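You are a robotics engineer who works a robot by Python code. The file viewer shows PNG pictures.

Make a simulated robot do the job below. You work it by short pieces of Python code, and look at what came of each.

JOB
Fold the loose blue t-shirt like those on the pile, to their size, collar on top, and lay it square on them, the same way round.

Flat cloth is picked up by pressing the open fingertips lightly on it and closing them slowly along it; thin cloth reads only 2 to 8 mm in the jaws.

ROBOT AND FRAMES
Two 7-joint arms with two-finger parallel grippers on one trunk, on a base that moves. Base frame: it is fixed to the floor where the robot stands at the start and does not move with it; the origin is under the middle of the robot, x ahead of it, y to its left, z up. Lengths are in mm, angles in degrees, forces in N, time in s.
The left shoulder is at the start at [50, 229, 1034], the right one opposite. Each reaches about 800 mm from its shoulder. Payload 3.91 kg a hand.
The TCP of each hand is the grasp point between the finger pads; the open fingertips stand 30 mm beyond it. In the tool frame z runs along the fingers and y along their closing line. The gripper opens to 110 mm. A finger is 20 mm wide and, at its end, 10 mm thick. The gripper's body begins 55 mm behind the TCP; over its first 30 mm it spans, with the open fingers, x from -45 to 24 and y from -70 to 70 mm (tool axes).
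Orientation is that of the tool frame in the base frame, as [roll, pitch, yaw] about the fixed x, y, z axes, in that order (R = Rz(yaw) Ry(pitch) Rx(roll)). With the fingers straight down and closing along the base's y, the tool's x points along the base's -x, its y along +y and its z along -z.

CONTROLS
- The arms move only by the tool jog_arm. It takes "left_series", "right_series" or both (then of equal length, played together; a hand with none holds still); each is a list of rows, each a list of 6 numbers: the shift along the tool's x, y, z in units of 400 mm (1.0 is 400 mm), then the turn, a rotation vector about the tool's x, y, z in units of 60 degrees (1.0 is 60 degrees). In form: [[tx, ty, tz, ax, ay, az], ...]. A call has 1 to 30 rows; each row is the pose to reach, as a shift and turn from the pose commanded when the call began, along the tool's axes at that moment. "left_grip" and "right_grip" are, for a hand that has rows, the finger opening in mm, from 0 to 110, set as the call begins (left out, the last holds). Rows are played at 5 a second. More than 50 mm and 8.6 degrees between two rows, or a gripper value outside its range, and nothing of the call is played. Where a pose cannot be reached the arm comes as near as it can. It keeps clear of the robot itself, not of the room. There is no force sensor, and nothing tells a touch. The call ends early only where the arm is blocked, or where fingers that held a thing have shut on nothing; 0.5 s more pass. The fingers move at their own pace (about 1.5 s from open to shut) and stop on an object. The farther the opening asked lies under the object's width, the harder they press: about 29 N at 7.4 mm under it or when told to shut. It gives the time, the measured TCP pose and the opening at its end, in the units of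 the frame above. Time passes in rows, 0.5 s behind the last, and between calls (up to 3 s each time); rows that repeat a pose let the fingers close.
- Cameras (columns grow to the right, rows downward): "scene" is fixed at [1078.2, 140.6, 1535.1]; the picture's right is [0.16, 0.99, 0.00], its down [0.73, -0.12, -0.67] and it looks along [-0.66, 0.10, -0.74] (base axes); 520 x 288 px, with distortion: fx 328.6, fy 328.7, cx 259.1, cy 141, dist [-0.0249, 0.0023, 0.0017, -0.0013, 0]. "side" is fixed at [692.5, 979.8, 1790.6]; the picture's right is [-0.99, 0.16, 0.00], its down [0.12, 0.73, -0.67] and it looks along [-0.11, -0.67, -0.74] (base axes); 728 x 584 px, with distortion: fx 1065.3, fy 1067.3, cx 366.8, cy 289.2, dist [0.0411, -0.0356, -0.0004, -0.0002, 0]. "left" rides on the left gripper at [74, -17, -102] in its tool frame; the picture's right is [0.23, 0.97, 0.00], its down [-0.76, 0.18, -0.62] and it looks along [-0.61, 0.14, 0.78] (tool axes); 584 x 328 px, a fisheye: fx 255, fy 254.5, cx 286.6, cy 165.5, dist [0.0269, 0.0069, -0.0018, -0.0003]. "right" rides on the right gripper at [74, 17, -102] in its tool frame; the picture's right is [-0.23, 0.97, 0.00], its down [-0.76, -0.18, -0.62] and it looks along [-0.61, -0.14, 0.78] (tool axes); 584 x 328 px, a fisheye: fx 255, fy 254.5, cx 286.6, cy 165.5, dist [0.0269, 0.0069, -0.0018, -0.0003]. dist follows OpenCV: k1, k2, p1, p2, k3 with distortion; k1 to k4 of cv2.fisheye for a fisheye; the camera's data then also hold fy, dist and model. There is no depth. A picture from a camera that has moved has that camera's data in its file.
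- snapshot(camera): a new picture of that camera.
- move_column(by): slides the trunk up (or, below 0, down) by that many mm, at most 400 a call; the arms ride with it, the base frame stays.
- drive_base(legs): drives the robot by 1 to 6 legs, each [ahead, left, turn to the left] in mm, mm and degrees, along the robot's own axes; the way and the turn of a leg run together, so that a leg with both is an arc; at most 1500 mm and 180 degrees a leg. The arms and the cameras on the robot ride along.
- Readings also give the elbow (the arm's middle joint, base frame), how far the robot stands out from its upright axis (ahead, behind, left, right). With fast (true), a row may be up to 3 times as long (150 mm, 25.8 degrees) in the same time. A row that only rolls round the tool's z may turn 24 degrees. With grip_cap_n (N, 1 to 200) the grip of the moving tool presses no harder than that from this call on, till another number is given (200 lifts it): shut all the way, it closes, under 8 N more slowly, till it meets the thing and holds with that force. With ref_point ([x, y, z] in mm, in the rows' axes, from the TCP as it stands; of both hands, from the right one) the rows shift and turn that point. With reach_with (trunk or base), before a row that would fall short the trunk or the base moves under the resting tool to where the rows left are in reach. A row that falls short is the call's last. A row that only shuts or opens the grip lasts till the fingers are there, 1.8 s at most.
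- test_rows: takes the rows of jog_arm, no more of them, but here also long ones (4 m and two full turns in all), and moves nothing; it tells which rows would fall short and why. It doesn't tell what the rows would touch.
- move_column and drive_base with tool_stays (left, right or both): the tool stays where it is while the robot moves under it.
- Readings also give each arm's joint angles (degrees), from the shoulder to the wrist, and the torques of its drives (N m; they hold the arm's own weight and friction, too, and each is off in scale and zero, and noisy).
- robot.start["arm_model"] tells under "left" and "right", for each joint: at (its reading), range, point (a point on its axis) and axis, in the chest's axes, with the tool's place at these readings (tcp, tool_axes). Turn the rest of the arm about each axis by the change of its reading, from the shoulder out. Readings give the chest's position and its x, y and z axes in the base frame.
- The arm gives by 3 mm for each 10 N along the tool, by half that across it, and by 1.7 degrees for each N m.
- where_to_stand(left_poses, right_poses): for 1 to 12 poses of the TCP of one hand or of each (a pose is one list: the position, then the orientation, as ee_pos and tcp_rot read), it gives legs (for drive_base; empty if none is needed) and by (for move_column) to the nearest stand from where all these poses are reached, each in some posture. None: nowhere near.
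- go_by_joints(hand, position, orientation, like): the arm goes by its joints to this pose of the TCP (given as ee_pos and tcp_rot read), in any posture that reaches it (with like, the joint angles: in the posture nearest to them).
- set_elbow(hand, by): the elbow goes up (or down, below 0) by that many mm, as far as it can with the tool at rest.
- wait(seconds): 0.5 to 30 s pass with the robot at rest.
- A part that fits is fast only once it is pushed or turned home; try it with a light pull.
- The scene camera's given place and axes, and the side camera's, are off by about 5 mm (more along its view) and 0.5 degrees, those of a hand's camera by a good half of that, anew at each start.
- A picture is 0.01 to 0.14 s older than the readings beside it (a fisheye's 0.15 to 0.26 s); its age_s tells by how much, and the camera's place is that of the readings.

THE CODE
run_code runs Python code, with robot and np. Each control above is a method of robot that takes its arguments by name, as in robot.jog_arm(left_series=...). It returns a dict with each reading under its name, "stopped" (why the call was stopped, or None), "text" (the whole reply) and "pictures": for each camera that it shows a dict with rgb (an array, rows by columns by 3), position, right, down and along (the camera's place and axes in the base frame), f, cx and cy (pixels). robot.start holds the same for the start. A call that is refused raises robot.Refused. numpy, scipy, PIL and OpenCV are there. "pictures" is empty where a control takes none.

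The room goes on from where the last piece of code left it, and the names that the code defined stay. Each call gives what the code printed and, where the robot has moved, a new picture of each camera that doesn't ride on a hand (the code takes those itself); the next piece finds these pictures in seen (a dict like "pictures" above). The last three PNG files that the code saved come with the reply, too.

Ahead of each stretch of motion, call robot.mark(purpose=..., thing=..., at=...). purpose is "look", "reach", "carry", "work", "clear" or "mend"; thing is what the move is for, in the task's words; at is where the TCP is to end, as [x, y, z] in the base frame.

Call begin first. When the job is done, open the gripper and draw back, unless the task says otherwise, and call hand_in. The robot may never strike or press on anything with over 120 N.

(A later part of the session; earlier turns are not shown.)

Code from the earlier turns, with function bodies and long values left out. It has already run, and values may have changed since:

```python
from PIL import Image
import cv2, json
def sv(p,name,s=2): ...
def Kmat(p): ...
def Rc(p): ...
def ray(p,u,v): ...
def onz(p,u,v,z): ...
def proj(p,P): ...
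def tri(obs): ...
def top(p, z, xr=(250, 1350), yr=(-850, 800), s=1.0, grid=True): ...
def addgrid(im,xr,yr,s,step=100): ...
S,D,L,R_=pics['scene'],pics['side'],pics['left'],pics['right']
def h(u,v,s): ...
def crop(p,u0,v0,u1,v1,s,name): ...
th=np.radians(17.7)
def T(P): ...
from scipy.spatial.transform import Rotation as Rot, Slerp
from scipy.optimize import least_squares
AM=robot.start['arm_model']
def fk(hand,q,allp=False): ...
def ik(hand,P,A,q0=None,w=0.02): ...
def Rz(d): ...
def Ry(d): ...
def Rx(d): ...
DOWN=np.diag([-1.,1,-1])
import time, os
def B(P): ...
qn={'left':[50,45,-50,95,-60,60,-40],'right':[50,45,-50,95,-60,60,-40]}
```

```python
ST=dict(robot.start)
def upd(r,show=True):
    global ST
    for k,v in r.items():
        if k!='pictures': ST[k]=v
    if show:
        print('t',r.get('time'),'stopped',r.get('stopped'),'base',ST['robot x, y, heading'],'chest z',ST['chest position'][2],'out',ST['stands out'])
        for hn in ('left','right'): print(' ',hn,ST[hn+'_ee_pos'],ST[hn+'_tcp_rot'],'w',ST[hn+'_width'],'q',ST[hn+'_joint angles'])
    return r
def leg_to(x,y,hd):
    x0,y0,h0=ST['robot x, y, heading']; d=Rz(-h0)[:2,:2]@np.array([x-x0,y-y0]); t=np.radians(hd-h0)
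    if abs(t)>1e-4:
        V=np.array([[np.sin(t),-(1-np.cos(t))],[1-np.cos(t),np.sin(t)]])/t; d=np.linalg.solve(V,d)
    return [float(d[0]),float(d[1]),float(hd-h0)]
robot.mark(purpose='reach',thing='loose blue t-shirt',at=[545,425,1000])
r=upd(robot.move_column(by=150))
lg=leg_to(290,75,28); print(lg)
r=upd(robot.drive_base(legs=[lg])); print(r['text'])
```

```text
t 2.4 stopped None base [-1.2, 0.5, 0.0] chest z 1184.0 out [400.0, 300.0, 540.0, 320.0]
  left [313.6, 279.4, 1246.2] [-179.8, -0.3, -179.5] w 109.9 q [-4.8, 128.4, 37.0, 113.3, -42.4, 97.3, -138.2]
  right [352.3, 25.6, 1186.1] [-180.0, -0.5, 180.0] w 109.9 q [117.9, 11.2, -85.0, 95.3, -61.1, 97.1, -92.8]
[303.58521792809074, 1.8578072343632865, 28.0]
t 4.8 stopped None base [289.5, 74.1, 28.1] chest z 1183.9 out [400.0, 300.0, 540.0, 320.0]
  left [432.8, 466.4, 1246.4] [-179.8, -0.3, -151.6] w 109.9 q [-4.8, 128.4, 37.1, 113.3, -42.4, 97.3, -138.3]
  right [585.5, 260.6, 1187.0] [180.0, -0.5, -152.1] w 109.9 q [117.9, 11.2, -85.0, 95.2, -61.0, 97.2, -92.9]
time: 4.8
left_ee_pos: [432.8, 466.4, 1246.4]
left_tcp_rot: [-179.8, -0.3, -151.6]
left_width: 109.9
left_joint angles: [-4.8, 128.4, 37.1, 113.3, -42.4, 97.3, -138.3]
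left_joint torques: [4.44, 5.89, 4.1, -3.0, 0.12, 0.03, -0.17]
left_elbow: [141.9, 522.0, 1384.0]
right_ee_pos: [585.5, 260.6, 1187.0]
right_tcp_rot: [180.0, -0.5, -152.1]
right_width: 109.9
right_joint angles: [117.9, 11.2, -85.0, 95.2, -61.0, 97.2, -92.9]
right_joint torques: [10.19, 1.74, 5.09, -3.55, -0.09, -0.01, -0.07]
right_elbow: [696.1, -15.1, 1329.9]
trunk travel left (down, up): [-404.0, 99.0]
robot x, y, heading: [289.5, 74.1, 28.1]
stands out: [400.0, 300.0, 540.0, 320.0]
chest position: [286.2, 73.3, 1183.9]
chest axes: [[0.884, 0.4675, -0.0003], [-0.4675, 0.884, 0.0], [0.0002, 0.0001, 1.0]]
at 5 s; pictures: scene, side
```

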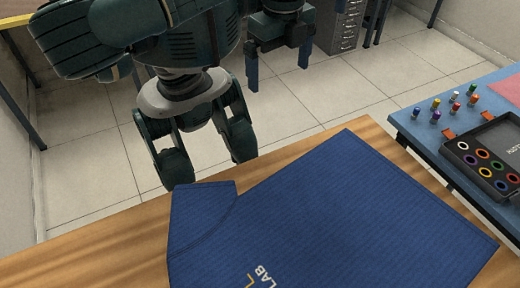

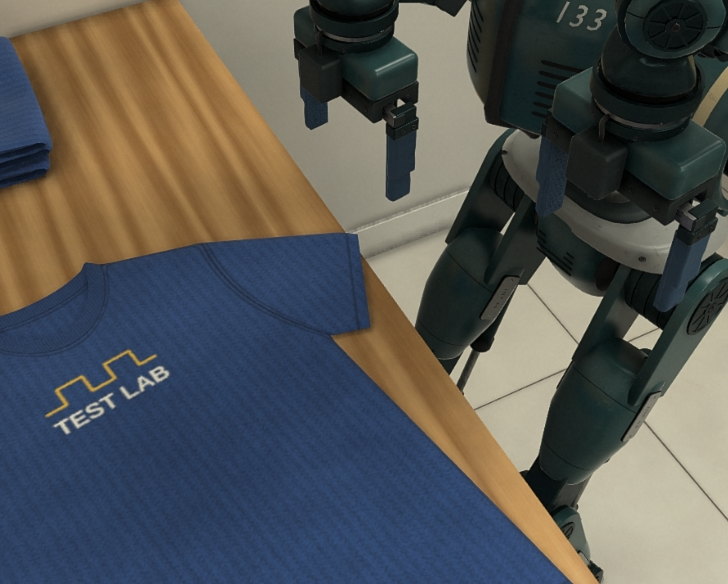

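```python
def Aof(rpy): return Rot.from_euler('xyz',rpy,degrees=True).as_matrix()
def rpy(A): return Rot.from_matrix(A).as_euler('xyz',degrees=True)
def meas(hn): return np.array(ST[hn+'_ee_pos'],float),Aof(ST[hn+'_tcp_rot'])
CMD={}
def sync(hs=('left','right')):
    for hn in hs: CMD[hn]=meas(hn)
sync()
def rows_of(hn,poses):
    P0,A0=CMD[hn]
    return [[float(v) for v in np.r_[A0.T@(P-P0)/400,np.degrees(Rot.from_matrix(A0.T@A).as_rotvec())/60]] for P,A in poses]
def line(p0,p1,n,ease=False):
    s=Slerp([0,1],Rot.from_matrix([p0[1],p1[1]])); out=[]
    for i in range(1,n+1):
        t=i/n
        if ease: t=0.5*t+0.5*(0.5-0.5*np.cos(np.pi*t))
        out.append((np.asarray(p0[0])*(1-t)+np.asarray(p1[0])*t,s(t).as_matrix()))
    return out
def nsteps(p0,p1,dl=35,da=6.3):
    return int(max(1,np.ceil(np.linalg.norm(np.asarray(p1[0])-p0[0])/dl),np.ceil(np.degrees(Rot.from_matrix(p0[1].T@p1[1]).magnitude())/da)))
def test(left=None,right=None):
    kw={}
    if left: kw['left_series']=rows_of('left',left)
    if right: kw['right_series']=rows_of('right',right)
    r=robot.test_rows(**kw); print(r['text']); return r
def jog(left=None,right=None,show=True,**kw):
    if left: kw['left_series']=rows_of('left',left)
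    if right: kw['right_series']=rows_of('right',right)
    r=upd(robot.jog_arm(**kw),show)
    for hn,ps in (('left',left),('right',right)):
        if ps:
            CMD[hn]=ps[-1]; P,A=meas(hn)
            if show: print('  err',hn,(P-ps[-1][0]).round(1),round(np.degrees(Rot.from_matrix(A.T@ps[-1][1]).magnitude()),1))
    if r['stopped']: print(r['text'])
    return r
def snap(c): return robot.snapshot(camera=c)['pictures'][c]
def ori(az,tilt=0): # az: heading of the tool's -x; tilt: fingers lean toward az
    return Rz(az)@Ry(-tilt)@DOWN
pr=(np.array([870,-45,1160.]),ori(-40,22))
ps=line(CMD['right'],pr,nsteps(CMD['right'],pr),True)
test(right=ps)
```

```text
every row is in reach
at 5 s; pictures: scene, side
```

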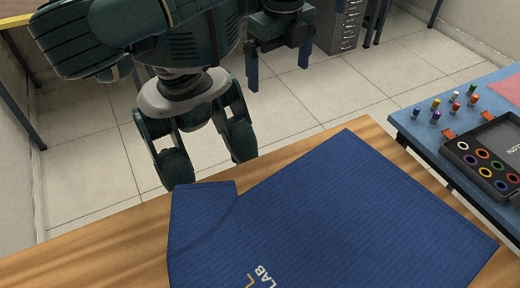

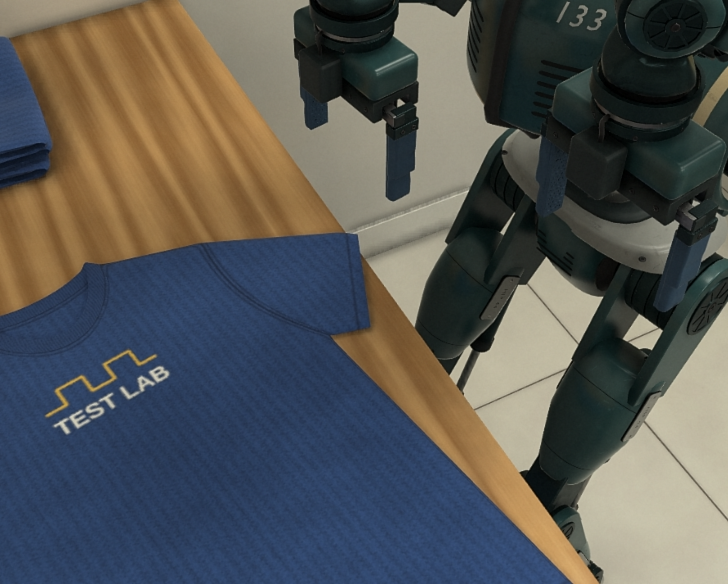

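```python
robot.mark(purpose='look',thing='pile of folded t-shirts',at=pr[0].tolist())
jog(right=ps)
R1=snap('right'); sv(R1,'r1.png',2)
def topT(p,z,ar=(-50,800),yr=(-900,550),s=1.0,grid=True):
    # table frame: up = depth a (from the front edge), left = Y
    xs=np.arange(ar[1],ar[0],-1/s)+527; ys=np.arange(yr[1],yr[0],-1/s)
    X,Y=np.meshgrid(xs,ys,indexing='ij'); c,sn=np.cos(th),np.sin(th)
    uv=proj(p,np.stack([X*c-Y*sn,X*sn+Y*c,np.full_like(X,z)],-1)).astype(np.float32)
    im=cv2.remap(p['rgb'],uv[...,0],uv[...,1],cv2.INTER_CUBIC)
    return addgrid(im,ar,yr,s) if grid else im
def Ta(P): Q=T(P); Q[0]-=527; return Q
def Ba(P): Q=np.array(P,float); Q[0]+=527; return B(Q)
Image.fromarray(topT(R1,850,(100,850),(-900,-100),1.4)).save('t1.png')
```

```text
t 7.8 stopped None base [289.9, 74.2, 28.1] chest z 1184.9 out [530.0, 300.0, 540.0, 550.0]
  left [432.8, 466.6, 1246.4] [-179.8, -0.3, -151.6] w 109.9 q [-4.8, 128.3, 37.0, 113.5, -42.5, 97.2, -138.2]
  right [869.8, -45.3, 1159.7] [-180.0, 22.0, 139.9] w 109.9 q [123.2, 59.8, -105.2, 100.6, -93.1, 106.6, -76.8]
  err right [-0.2 -0.3 -0.3] 0.1
at 8 s; pictures: scene, side, r1.png, t1.png
```

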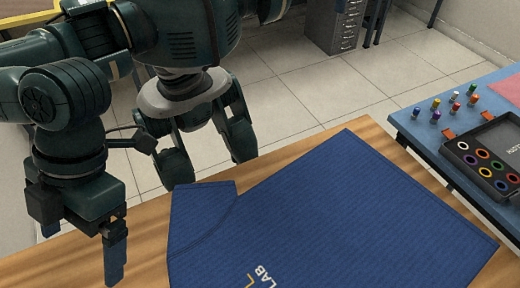

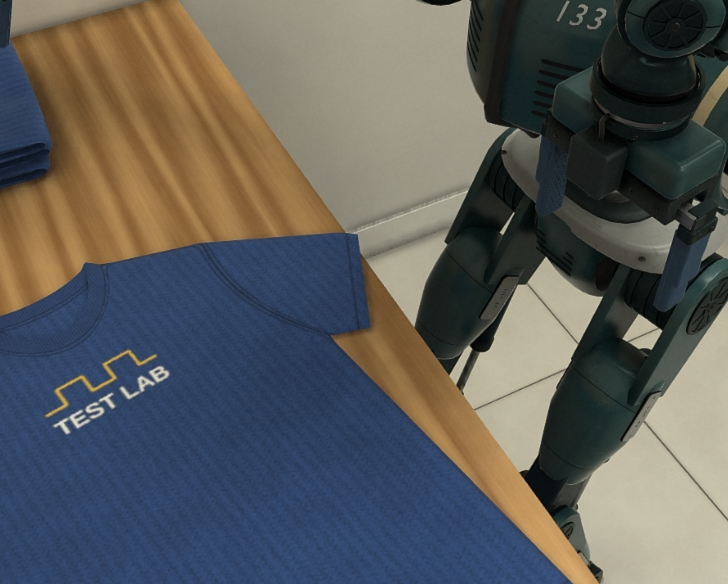

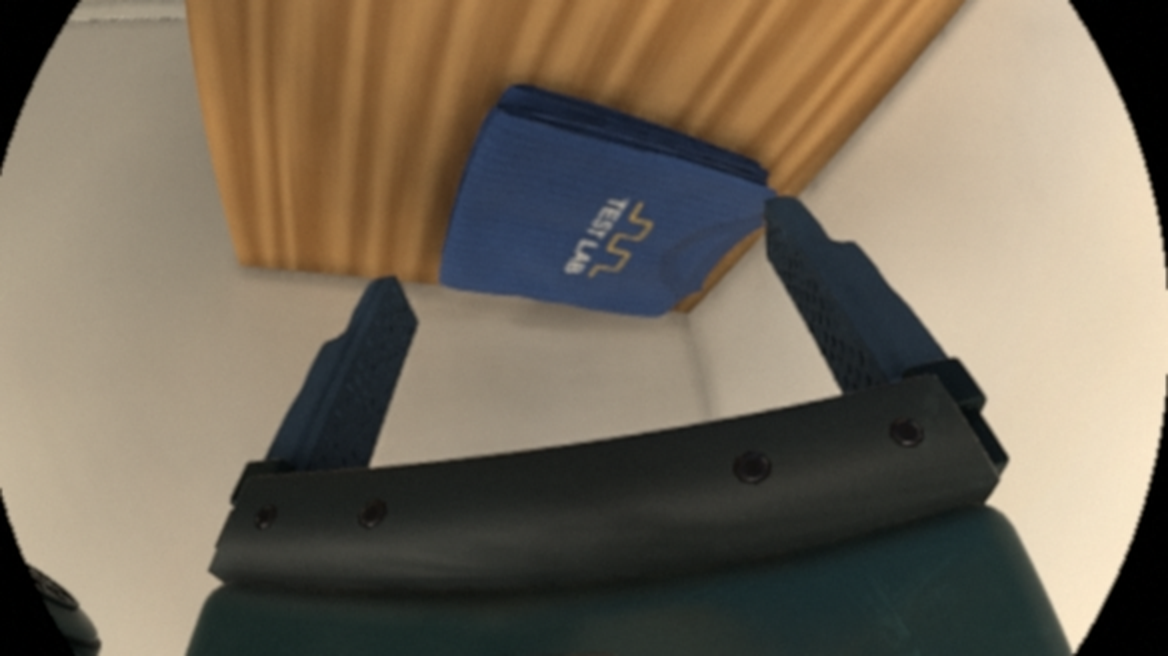

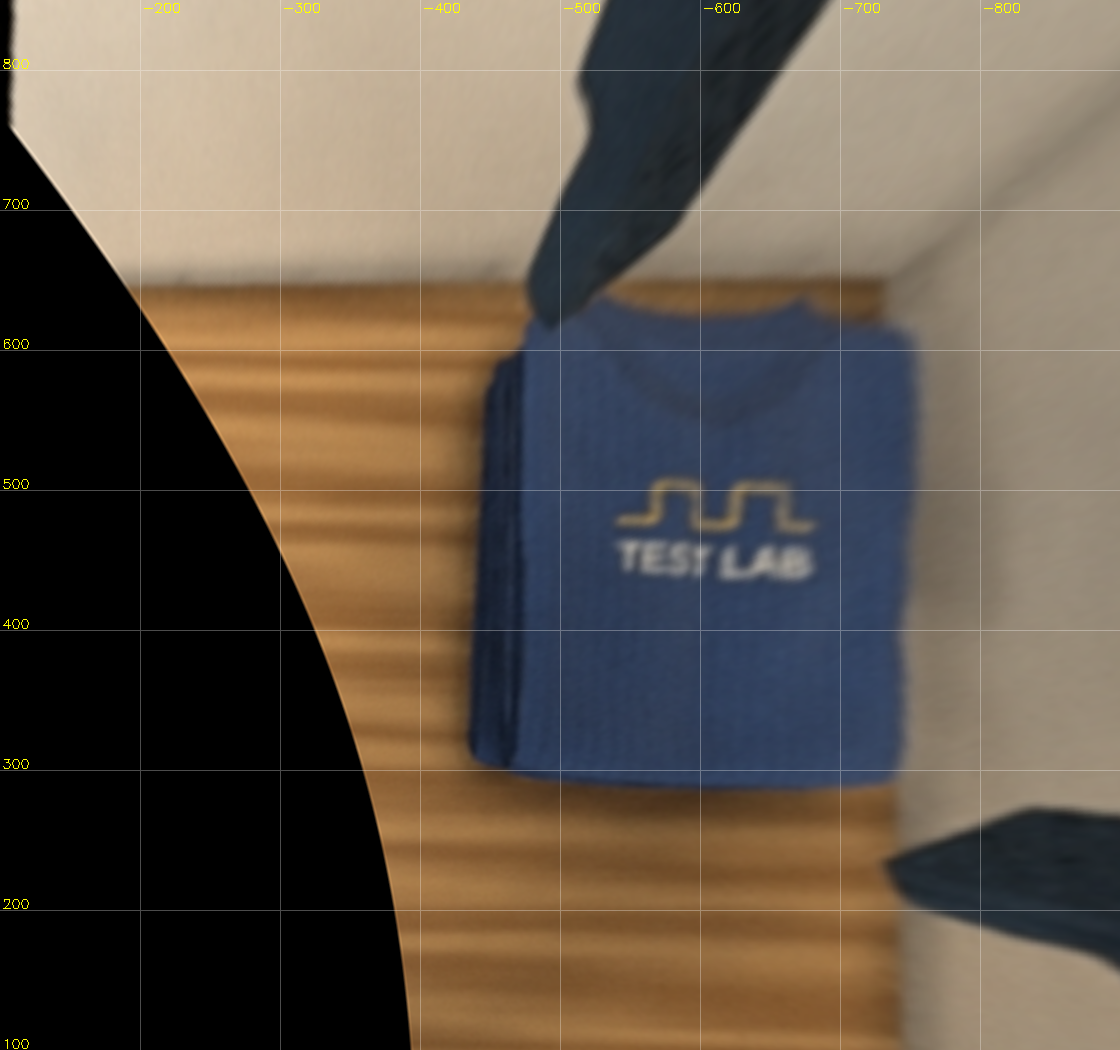

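```python
for nm,u,v in [('front-right',243,263),('corner',688,311),('back',965,3),('front',187,3)]:
    print(nm,Ta(onz(R1,*h(u,v,2),800)).round())
HN=np.array([406,524.]); HF=np.array([838,765.])
print(onz(S,*h(1038,384,3),802),onz(S,*h(1499,738,3),802),onz(D,332,336,802),onz(D,86,263,802),onz(D,46,416,802),onz(D,157,355,802))
es=Rz(-61.7)[:,0]; el=Rz(28.3)[:,0]; O=np.r_[HN,0]+247*el
def SH(s,l,z=0): return O+s*es+l*el+np.array([0,0,z])
def toSH(P): return np.array([(P-O)@es,(P-O)@el])
for nm,u,v in [('armpit',332,336),('collarpt',86,263),('logoL',46,416),('logoR',157,355),('seam',203,243),('tip',357,233),('tip2',370,328),('side',569,582)]:
    print(nm,toSH(onz(D,u,v,802)+[0,8,0]).round())
def toR(P,A=None):
    C=np.array(ST['chest axes']).T; c=np.array(ST['chest position'])
    return C.T@(P-c) if A is None else (C.T@(P-c),C.T@A)
def fromR(P): return np.array(ST['chest axes']).T@P+np.array(ST['chest position'])
AL=ori(28.3+90); AR=ori(28.3-90)
pl=(SH(25,-141,940),AL); print(pl[0])
q,e=ik('left',*toR(*pl),[55,55,-60,110,-90,95,-45]); print(q.round(),e)
q0=np.array(ST['left_joint angles'])
for t in np.linspace(0,1,9):
    P,A,pts=fk('left',q0*(1-t)+q*t,True); print(Ta(fromR(P)).round(),Ta(fromR(pts[3])).round(),A[:,2].round(2))
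```

```text
front-right [  10. -811.  800.]
corner [ 701. -795.  800.]
back [ 701. -190.  800.]
front [   4. -425.  800.]
[413.53712367 518.69963277 802.        ] [842.72886609 753.11982432 802.        ] [598.95483743 157.35756755 802.        ] [892.71760317 -14.74865471 802.        ] [934.18881295 220.75073406 802.        ] [808.12662571 152.37828616 802.        ]
armpit [ 407. -247.]
collarpt [698. -70.]
logoL [510.  78.]
logoR [511. -65.]
seam [ 638. -208.]
tip [ 529. -378.]
tip2 [ 389. -291.]
side [   4. -245.]
[511.1828047  552.24141632 940.        ]
[  57.   64.  -60.  109. -103.   94.  -49.] 0.0014883451523426626
[  27.  313. 1246.] [-233.  455. 1384.] [-0.01 -0.   -1.  ]
[  26.  374. 1226.] [-260.  478. 1349.] [ 0.05 -0.04 -1.  ]
[  24.  422. 1192.] [-277.  497. 1307.] [ 0.07 -0.08 -0.99]
[  25.  453. 1147.] [-281.  512. 1263.] [ 0.07 -0.12 -0.99]
[  34.  465. 1096.] [-273.  522. 1219.] [ 0.06 -0.14 -0.99]
[  51.  459. 1046.] [-253.  526. 1179.] [ 0.03 -0.15 -0.99]
[  74.  438. 1002.] [-222.  525. 1147.] [-0.   -0.13 -0.99]
[100. 407. 966.] [-183.  519. 1123.] [-0.01 -0.08 -1.  ]
[128. 371. 940.] [-139.  507. 1111.] [-0.  0. -1.]
at 8 s; pictures: none, as the robot has not moved
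```

```python
robot.mark(purpose='reach',thing='loose blue t-shirt (near fold line, hem)',at=pl[0].tolist())
upd(robot.go_by_joints(hand='left',position=pl[0].tolist(),orientation=rpy(AL).tolist(),like=q.tolist()))
sync(['left'])
pr=(SH(632,-141,940),AR)
robot.mark(purpose='reach',thing='loose blue t-shirt (near fold line, shoulder)',at=pr[0].tolist())
jog(right=line(CMD['right'],pr,nsteps(CMD['right'],pr),True),right_grip=70)
L2=snap('left'); R2=snap('right'); S2=snap('scene'); D2=snap('side')
sv(L2,'l.png'); sv(R2,'r.png')
```

```text
t 11.1 stopped None base [289.9, 74.2, 28.1] chest z 1184.5 out [530.0, 300.0, 570.0, 550.0]
  left [511.3, 552.5, 939.7] [179.9, -0.1, -61.5] w 109.9 q [56.5, 63.6, -58.9, 108.9, -103.2, 94.9, -48.6]
  right [869.6, -44.8, 1160.1] [-180.0, 22.0, 139.9] w 109.9 q [123.2, 59.7, -105.2, 100.6, -93.1, 106.6, -76.9]
t 13.0 stopped None base [289.9, 74.2, 28.1] chest z 1183.7 out [490.0, 300.0, 570.0, 560.0]
  left [511.2, 552.6, 939.8] [180.0, -0.2, -61.5] w 109.9 q [56.5, 63.7, -58.8, 108.9, -103.1, 94.9, -48.7]
  right [798.9, 18.4, 939.7] [-179.9, 0.1, 118.4] w 69.9 q [98.5, 60.7, -110.7, 109.2, -90.5, 76.2, -42.6]
  err right [-0.1  0.6 -0.3] 0.2
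at 13 s; pictures: scene, side, l.png, r.png
```

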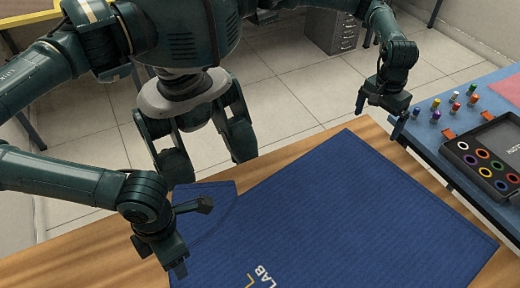

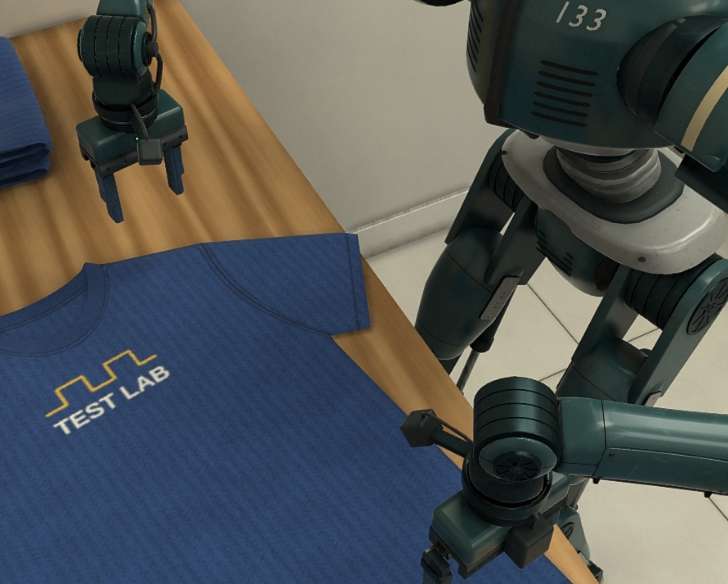

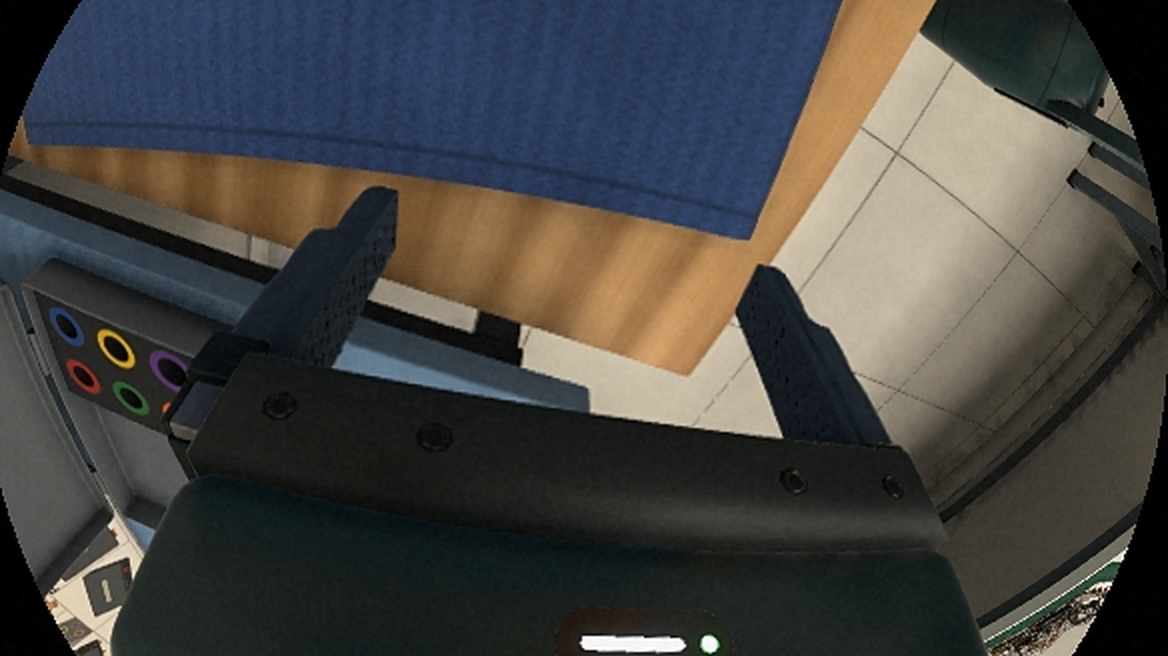

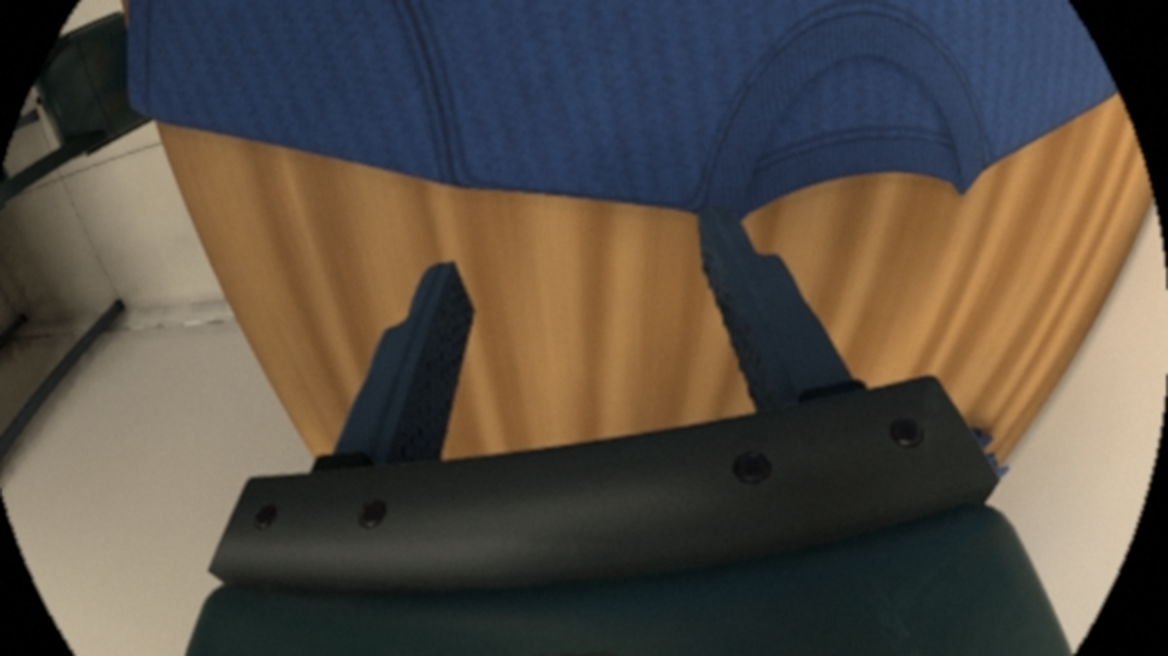

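```python
def tipproj(p,hn,w):
    P,A=meas(hn); return [(x,sy,(proj(p,P+A@np.array([x,sy*w/2,30]))*2+0.5).round()) for sy in (-1,1) for x in (10,-10)]
print(tipproj(L2,'left',110)); print(tipproj(R2,'right',70))
print('side',[ (proj(D2,meas('right')[0]+meas('right')[1]@np.array([0,y,30]))).round(1) for y in (-40,40)])
print('scene',[ (proj(S2,meas('left')[0]+meas('left')[1]@np.array([0,y,30]))).round(1) for y in (-60,60)])
def topS(p,z,sr=(-100,800),lr=(-450,450),s=1.0,grid=True):
    ls=np.arange(lr[1],lr[0],-1/s); ss=np.arange(sr[0],sr[1],1/s)
    Lg,Sg=np.meshgrid(ls,ss,indexing='ij')
    uv=proj(p,O+Sg[...,None]*es+Lg[...,None]*el+np.array([0,0,z])).astype(np.float32)
    im=cv2.remap(p['rgb'],uv[...,0],uv[...,1],cv2.INTER_CUBIC)
    return addgrid(im,lr,(-sr[1],-sr[0]),s) if grid else im
for nm,p,u,v in [('HN',L2,752,240),('HF',L2,27,144),('tcorner',L2,689,375),('seam',R2,458,186),('collarF',R2,963,195),('collarN',R2,741,222),('tip',R2,131,106)]:
    print(nm,toSH(onz(p,*h(u,v,2),802)).round(1))
crop(D2,60,120,220,280,6,'a.png'); crop(S2,330,70,430,150,10,'b.png')
```

```text
[(10, -1, array([393., 190.])), (-10, -1, array([390., 249.])), (10, 1, array([752., 265.])), (-10, 1, array([727., 315.]))]
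[(10, -1, array([451., 250.])), (-10, -1, array([473., 302.])), (10, 1, array([683., 201.])), (-10, 1, array([690., 260.]))]
side [array([176.9, 197.1]), array([118.3, 225.4])]
scene [array([395.6, 137.1]), array([360.2, 111.9])]
HN [  -1.6 -248. ]
HF [-13.5 232.5]
tcorner [-104.5 -249.7]
seam [ 639.1 -202.2]
collarF [695.7  84.6]
collarN [691.9 -61.6]
tip [ 526.1 -375.6]
at 13 s; pictures: a.png, b.png
```

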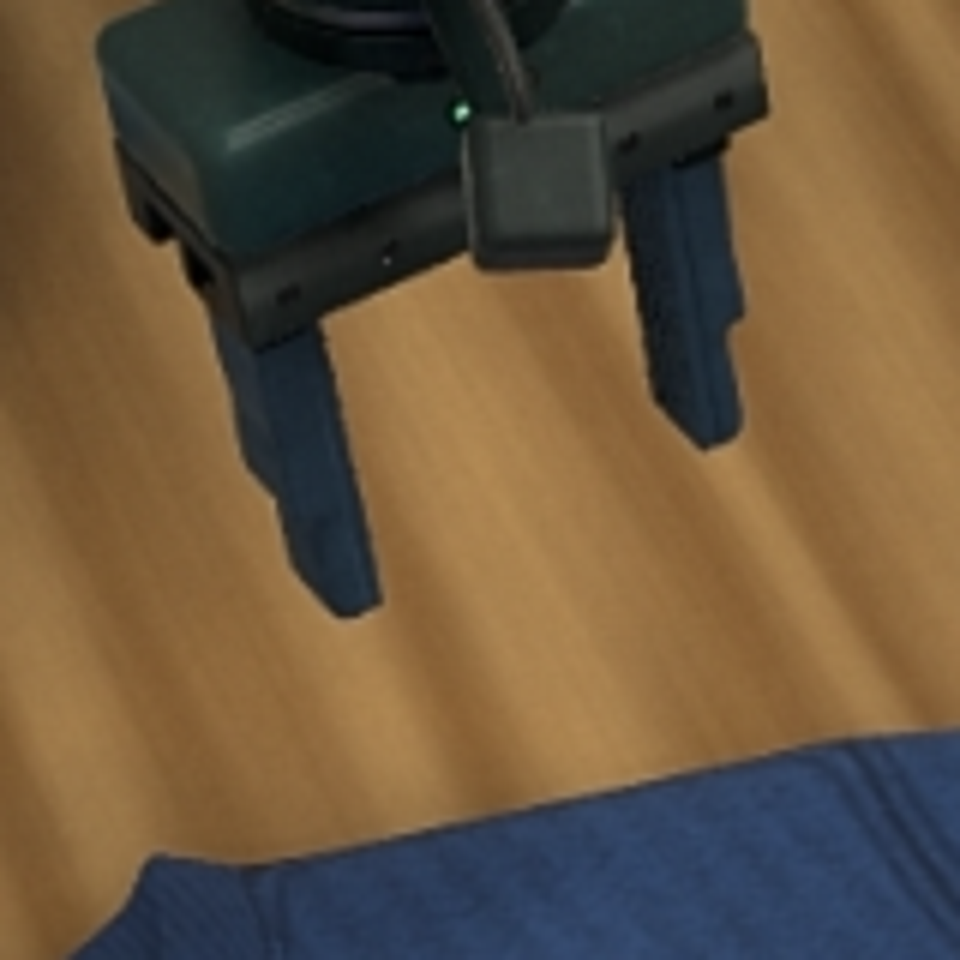

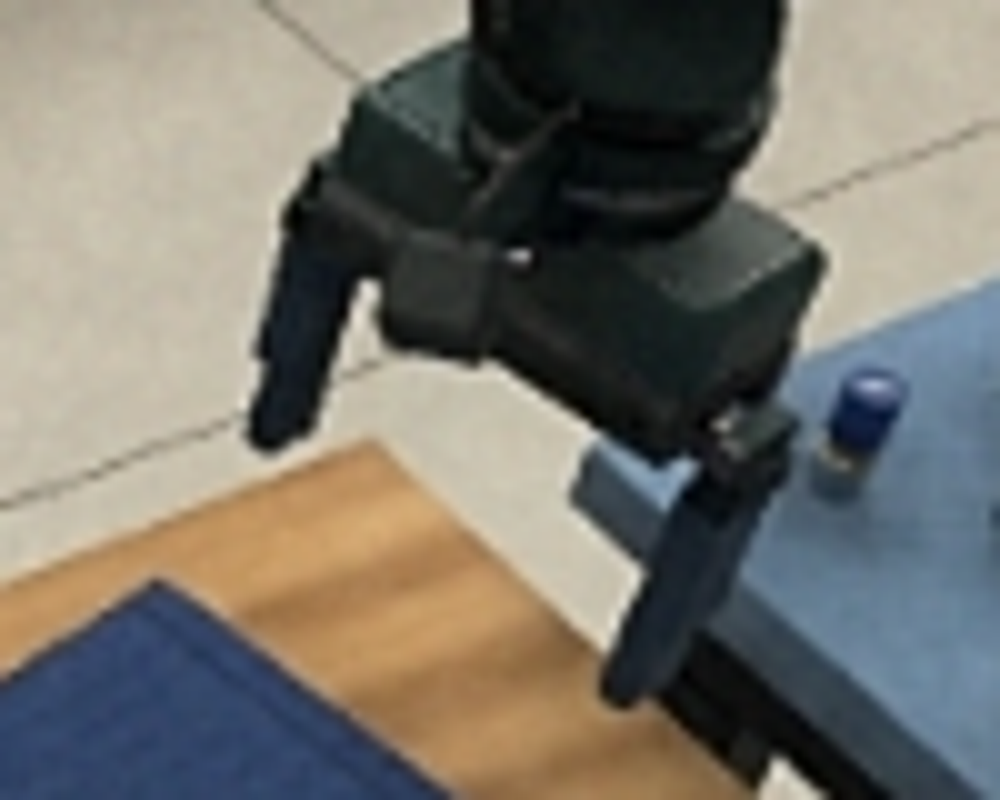

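```python
def corr(p,c):
    q=dict(p); R=Rc(p); q['position']=np.array(p['position'],float)+R.T@c[:3]
    R2_=Rot.from_rotvec(np.radians(c[3:])).as_matrix()@R; q['right'],q['down'],q['along']=R2_; return q
raw={'S':(S,'scene'),'D':(D,'side'),'L':(L,'left'),'R':(R_,'right'),'R1':(R1,'right'),'L2':(L2,'left'),'R2':(R2,'right')}
feat={'tip':[('S',h(523,555,3)),('D',(357.5,233.8)),('R',h(596,335,2))],
'tip2':[('S',h(702,541,3)),('D',(370,327)),('R',h(779,310,2)),('L',h(403,305,2))],
'arm':[('S',h(714,588,3)),('D',(331,335)),('R',h(782,351,2)),('L',h(408,343,2))],
'HN':[('S',h(1038,384,3)),('R',h(1118,120,2)),('L',h(807,254,2)),('L2',h(752,240,2))],
'HF':[('S',h(1499,738,3)),('L2',h(27,144,2)),('R',h(1115,388,2))],
'tc':[('S',h(1102,342,3)),('L',h(902,228,2)),('L2',h(689,375,2))],
'seam':[('S',h(502,777,3)),('D',(205,242.7)),('R2',h(452,185,2))],
'col':[('D',(84.9,262.1)),('R2',h(741,222,2))],
'logo':[('S',h(742,820,3)),('D',(156.5,355))]}
PL2,AL2=meas('left'); PR2,AR2=meas('right')
PR0,AR0=np.array(robot.start['right_ee_pos']),Aof(robot.start['right_tcp_rot'])
known=[('D',PR2+AR2@[10,35,30],(123.4,219.9),2),('D',PR2+AR2@[10,-35,30],(177.1,194.6),2),
('S',PL2+AL2@[0,60,30],(357.1,113.1),1.2),('S',PL2+AL2@[0,-60,30],(391.8,138.9),1.2),
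('L2',PL2+AL2@[10,-55,30],h(398,190,2),1),('L2',PL2+AL2@[-10,-55,30],h(396,247,2),1),('L2',PL2+AL2@[10,55,30],h(757,266,2),1),('L2',PL2+AL2@[-10,55,30],h(736,313,2),1),
('R2',PR2+AR2@[10,-35,30],h(455,262,2),1),('R2',PR2+AR2@[-10,-35,30],h(474,311,2),1),('R2',PR2+AR2@[10,35,30],h(699,209,2),1.5),('R2',PR2+AR2@[-10,35,30],h(703,262,2),1.5),
('R',PR0+AR0@[10,-55,30],h(397,277,2),1),('R',PR0+AR0@[-10,-55,30],h(418,322,2),1),('R',PR0+AR0@[10,55,30],h(766,200,2),1),('R',PR0+AR0@[-10,55,30],h(767,255,2),1)]
cams=['scene','side','left','right']; fn=list(feat); hp=['L','R','L2','R2']
def unpack(x): return {c:x[6*i:6*i+6] for i,c in enumerate(cams)},x[24],x[25:25+2*len(fn)].reshape(-1,2),x[25+2*len(fn):].reshape(-1,3)
def res(x):
    C,z,XY,dP=unpack(x); pc={k:corr(p,C[c]) for k,(p,c) in raw.items()}; r=[]
    for i,f in enumerate(fn):
        for k,uv in feat[f]:
            P=np.r_[XY[i],z-(2 if f=='tc' else 0)]
            if k in hp: P=P-dP[hp.index(k)]
            r+=list((proj(pc[k],P)-uv)/0.7)
    for k,P,uv,sg in known: r+=list((proj(pc[k],P)-uv)/sg)
    for c in cams: r+=list(C[c]/(np.array([4,4,7,.4,.4,.4]) if c in('scene','side') else np.array([2,2,3,.3,.3,.3])))
    return np.r_[r,dP.ravel()/2]
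x0=np.r_[np.zeros(24),802,np.concatenate([onz(raw[feat[f][0][0]][0],*feat[f][0][1],802)[:2] for f in fn]),np.zeros(12)]
s=least_squares(res,x0); CAL,zc,XY,dP=unpack(s.x)
print(np.sqrt(np.mean(s.fun**2)),zc,{c:v.round(2) for c,v in CAL.items()},dP.round(1))
for f,xy in zip(fn,XY): print(f,xy.round(1),toSH(np.r_[xy,0]).round(1))
def snap(c): return corr(robot.snapshot(camera=c)['pictures'][c],CAL[c])
R1c=corr(R1,CAL['right']); Dc=corr(D,CAL['side']); R2c=corr(R2,CAL['right']); L2c=corr(L2,CAL['left'])
for nm,p,u,v in [('HN',L2c,752,240),('HF',L2c,27,144),('seam',R2c,452,185),('collarF',R2c,963,195),('collarN',R2c,741,222),('tip',R2c,131,106),('logoL',Dc,92,833),('logoR',Dc,313,711)]:
    print(nm,toSH(onz(p,*h(u,v,2),zc)).round(1))
Image.fromarray(topT(R1c,850,(250,750),(-850,-400),2.2)).save('t1.png')
Image.fromarray(topT(Dc,850,(250,750),(-850,-400),2.2)).save('t2.png')
```

```text
0.9113143763701613 797.6080897575598 {'scene': array([ 2.62, -2.38,  0.04, -0.07, -0.15,  0.26]), 'side': array([0.42, 1.02, 5.71, 0.34, 0.04, 0.71]), 'left': array([-1.44,  0.68,  0.02, -0.18,  0.28, -0.43]), 'right': array([-2.87, -4.26,  4.95,  0.1 , -0.14, -0.08])} [[-0.9  0.8  0.6]
 [-2.1  0.7  0. ]
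 [ 2.1 -0.6  1.7]
 [-0.7 -0.2 -0.2]]
tip [543.4  -1.4] [ 527.8 -375.1]
tip2 [552.4 158.1] [ 391.6 -291.5]
arm [601.2 163.5] [ 409.9 -246. ]
HN [404.5 527.4] [  -3.7 -246.7]
HF [835.3 768.1] [-11.4 246.7]
tc [350.4 620.3] [-111.2 -250.2]
seam [742.9 -16.5] [ 635.6 -206.6]
col [893.8   1.2] [691.6 -65.3]
logo [807.7 163. ] [508.2 -64.5]
HN [  -4.7 -248.2]
HF [-12.4 241.3]
seam [ 636.8 -206.5]
collarF [694.6  81.3]
collarN [690.6 -64.2]
tip [ 526.3 -374.9]
logoL [505.6  78.4]
logoR [508.  -63.5]
at 13 s; pictures: t1.png, t2.png
```

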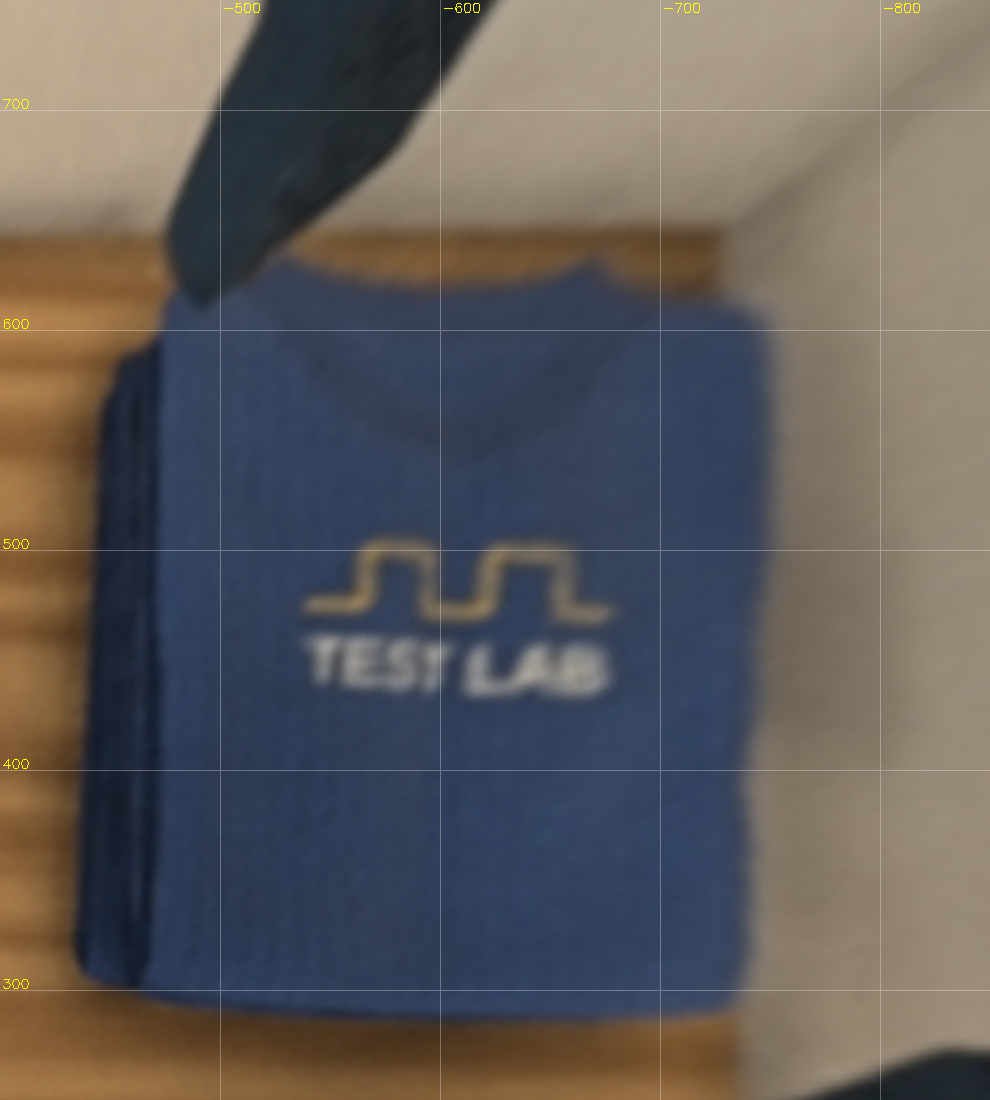

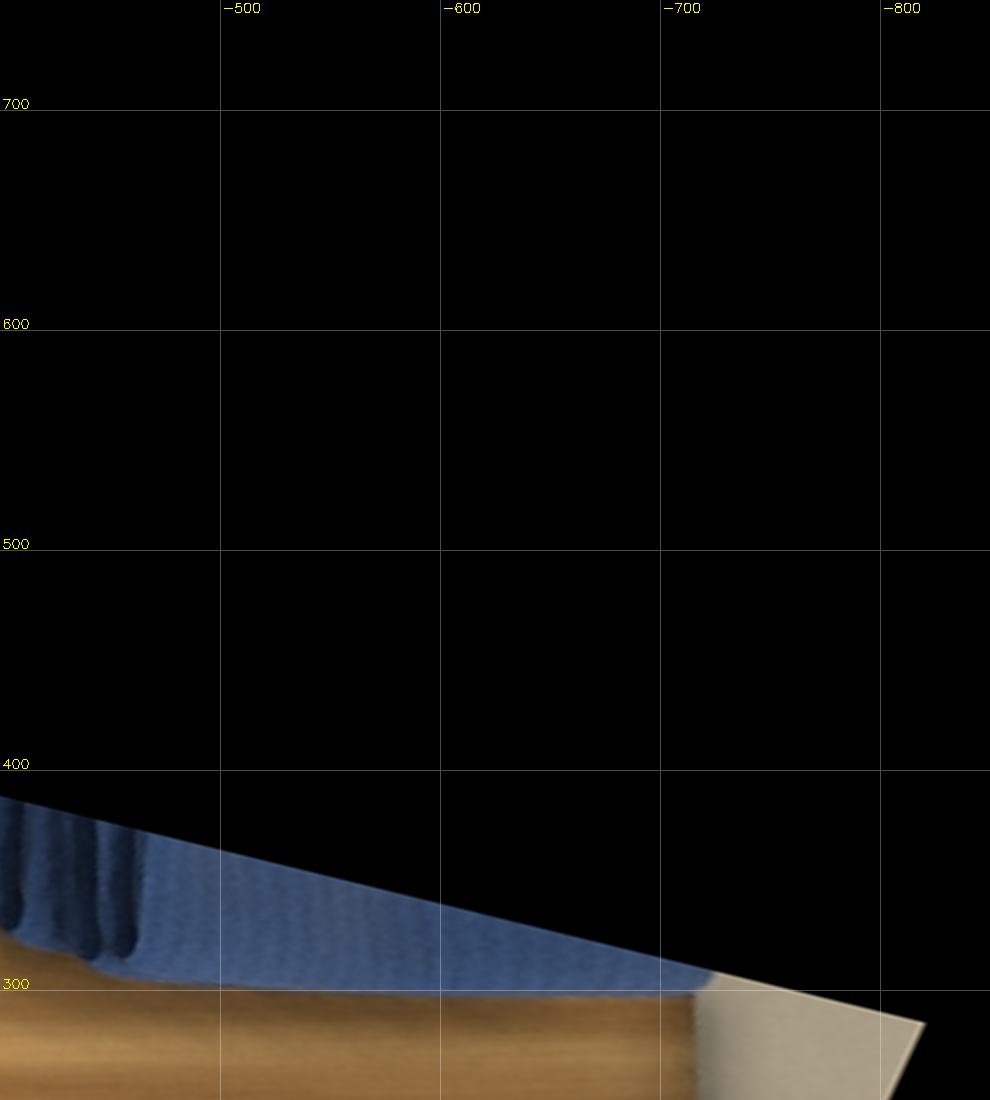

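```python
O=SH(-7.5,0,0); AZ=29.05; es=Rz(AZ-90)[:,0]; el=Rz(AZ)[:,0]
AL=ori(AZ+90); AR=ori(AZ-90)
gl=(SH(20,-141,827),AL); gr=(SH(640,-141,827),AR)
robot.mark(purpose='reach',thing='loose blue t-shirt (near fold line)',at=gr[0].tolist())
def descend(hn,g,hh=(70,45,25,12,5,1.5,0)):
    return [(g[0]-g[1][:,2]*d,g[1]) for d in hh]
r=jog(left=descend('left',gl),right=descend('right',gr),left_grip=64,right_grip=64)
print(ST['left_joint torques'],ST['right_joint torques'])
sv(snap('left'),'l.png'); sv(snap('right'),'r.png')
```

```text
t 14.8 stopped None base [289.9, 74.2, 28.1] chest z 1184.2 out [490.0, 300.0, 560.0, 540.0]
  left [506.3, 561.5, 827.4] [-179.8, 0.4, -61.3] w 63.6 q [46.1, 60.7, -64.3, 100.7, -112.8, 80.6, -52.0]
  right [807.7, 20.7, 828.7] [-179.9, 0.1, 118.9] w 64.0 q [85.9, 54.5, -115.5, 99.5, -97.9, 62.2, -43.5]
  err left [-0.1 -0.3  0.4] 0.6
  err right [0.3 0.9 1.7] 0.2
[7.38, 4.4, 5.5, 1.33, -0.02, -0.13, -0.15] [8.62, -0.7, 4.09, -0.62, -0.17, -0.15, -0.09]
at 15 s; pictures: scene, side, l.png, r.png
```

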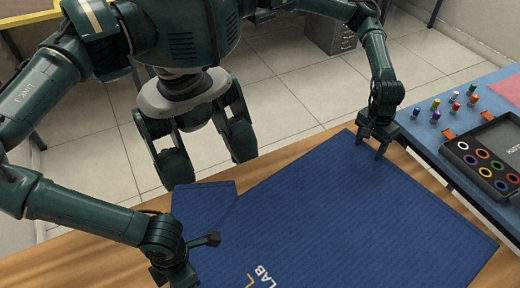

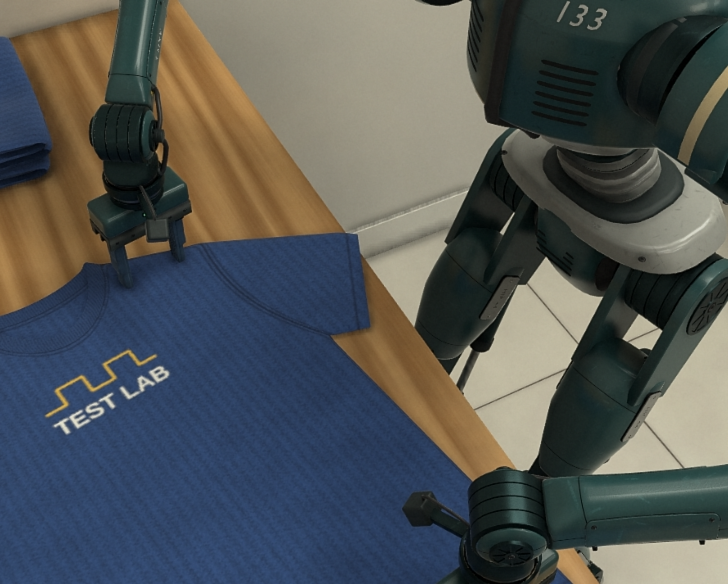

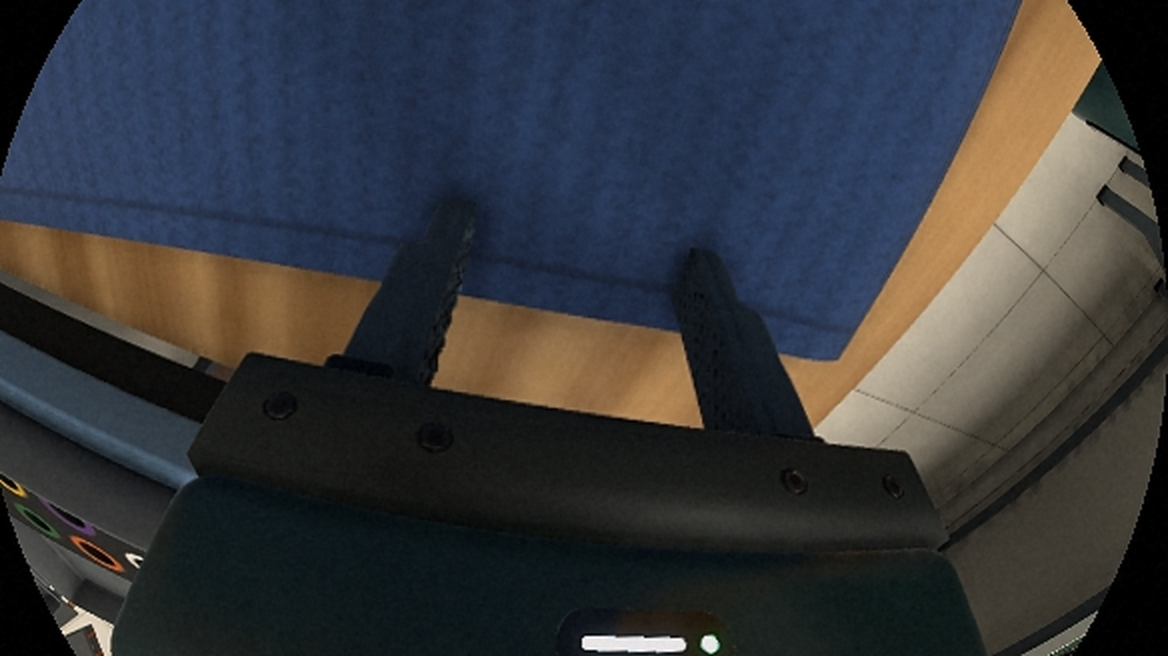

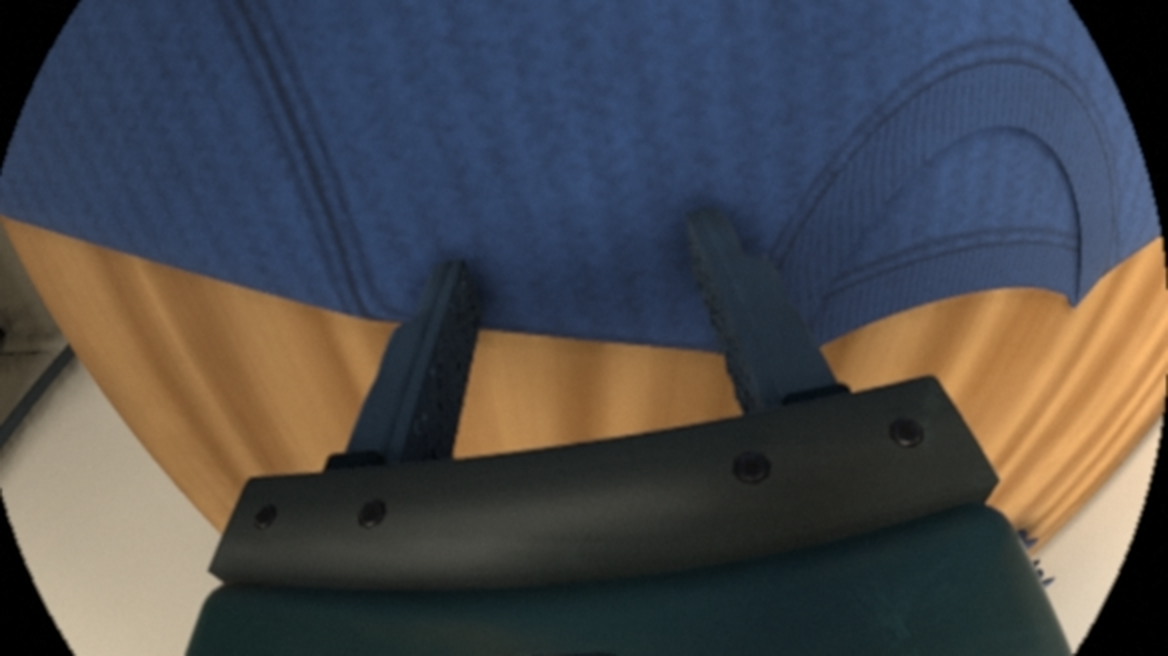

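```python
gl=(gl[0]-[0,0,2.2],AL); gr=(gr[0]-[0,0,0.6],AR)
jog(left=[gl],right=[gr])
print(ST['left_joint torques'],ST['right_joint torques'])
jog(left=[gl]*6,right=[gr]*6,left_grip=0,right_grip=0)
sv(snap('left'),'l.png'); sv(snap('right'),'r.png')
```

```text
t 15.3 stopped None base [289.9, 74.2, 28.1] chest z 1184.4 out [500.0, 300.0, 560.0, 540.0]
  left [506.2, 561.5, 826.9] [-179.8, 0.4, -61.3] w 63.6 q [46.0, 60.7, -64.4, 100.6, -112.9, 80.5, -52.0]
  right [807.7, 20.7, 828.6] [-179.9, 0.1, 118.9] w 64.0 q [85.8, 54.5, -115.5, 99.4, -97.8, 62.2, -43.6]
  err left [-0.2 -0.3  2.1] 0.6
  err right [0.3 0.9 2.2] 0.2
[7.09, 4.2, 4.97, 1.2, 0.19, 0.05, -0.19] [6.9, -1.05, 3.82, -1.07, -0.31, -0.43, -0.09]
t 21.5 stopped None base [289.9, 74.2, 28.1] chest z 1184.4 out [490.0, 300.0, 560.0, 540.0]
  left [506.6, 561.2, 826.7] [-179.9, 0.1, -61.3] w 4.8 q [46.0, 60.7, -64.2, 100.5, -112.6, 80.4, -52.2]
  right [807.9, 20.7, 828.6] [179.7, 0.0, 119.0] w 6.7 q [85.8, 54.7, -115.4, 99.7, -98.3, 61.9, -43.5]
  err left [ 0.2 -0.6  1.9] 0.4
  err right [0.5 0.9 2.2] 0.3
at 22 s; pictures: scene, side, l.png, r.png
```

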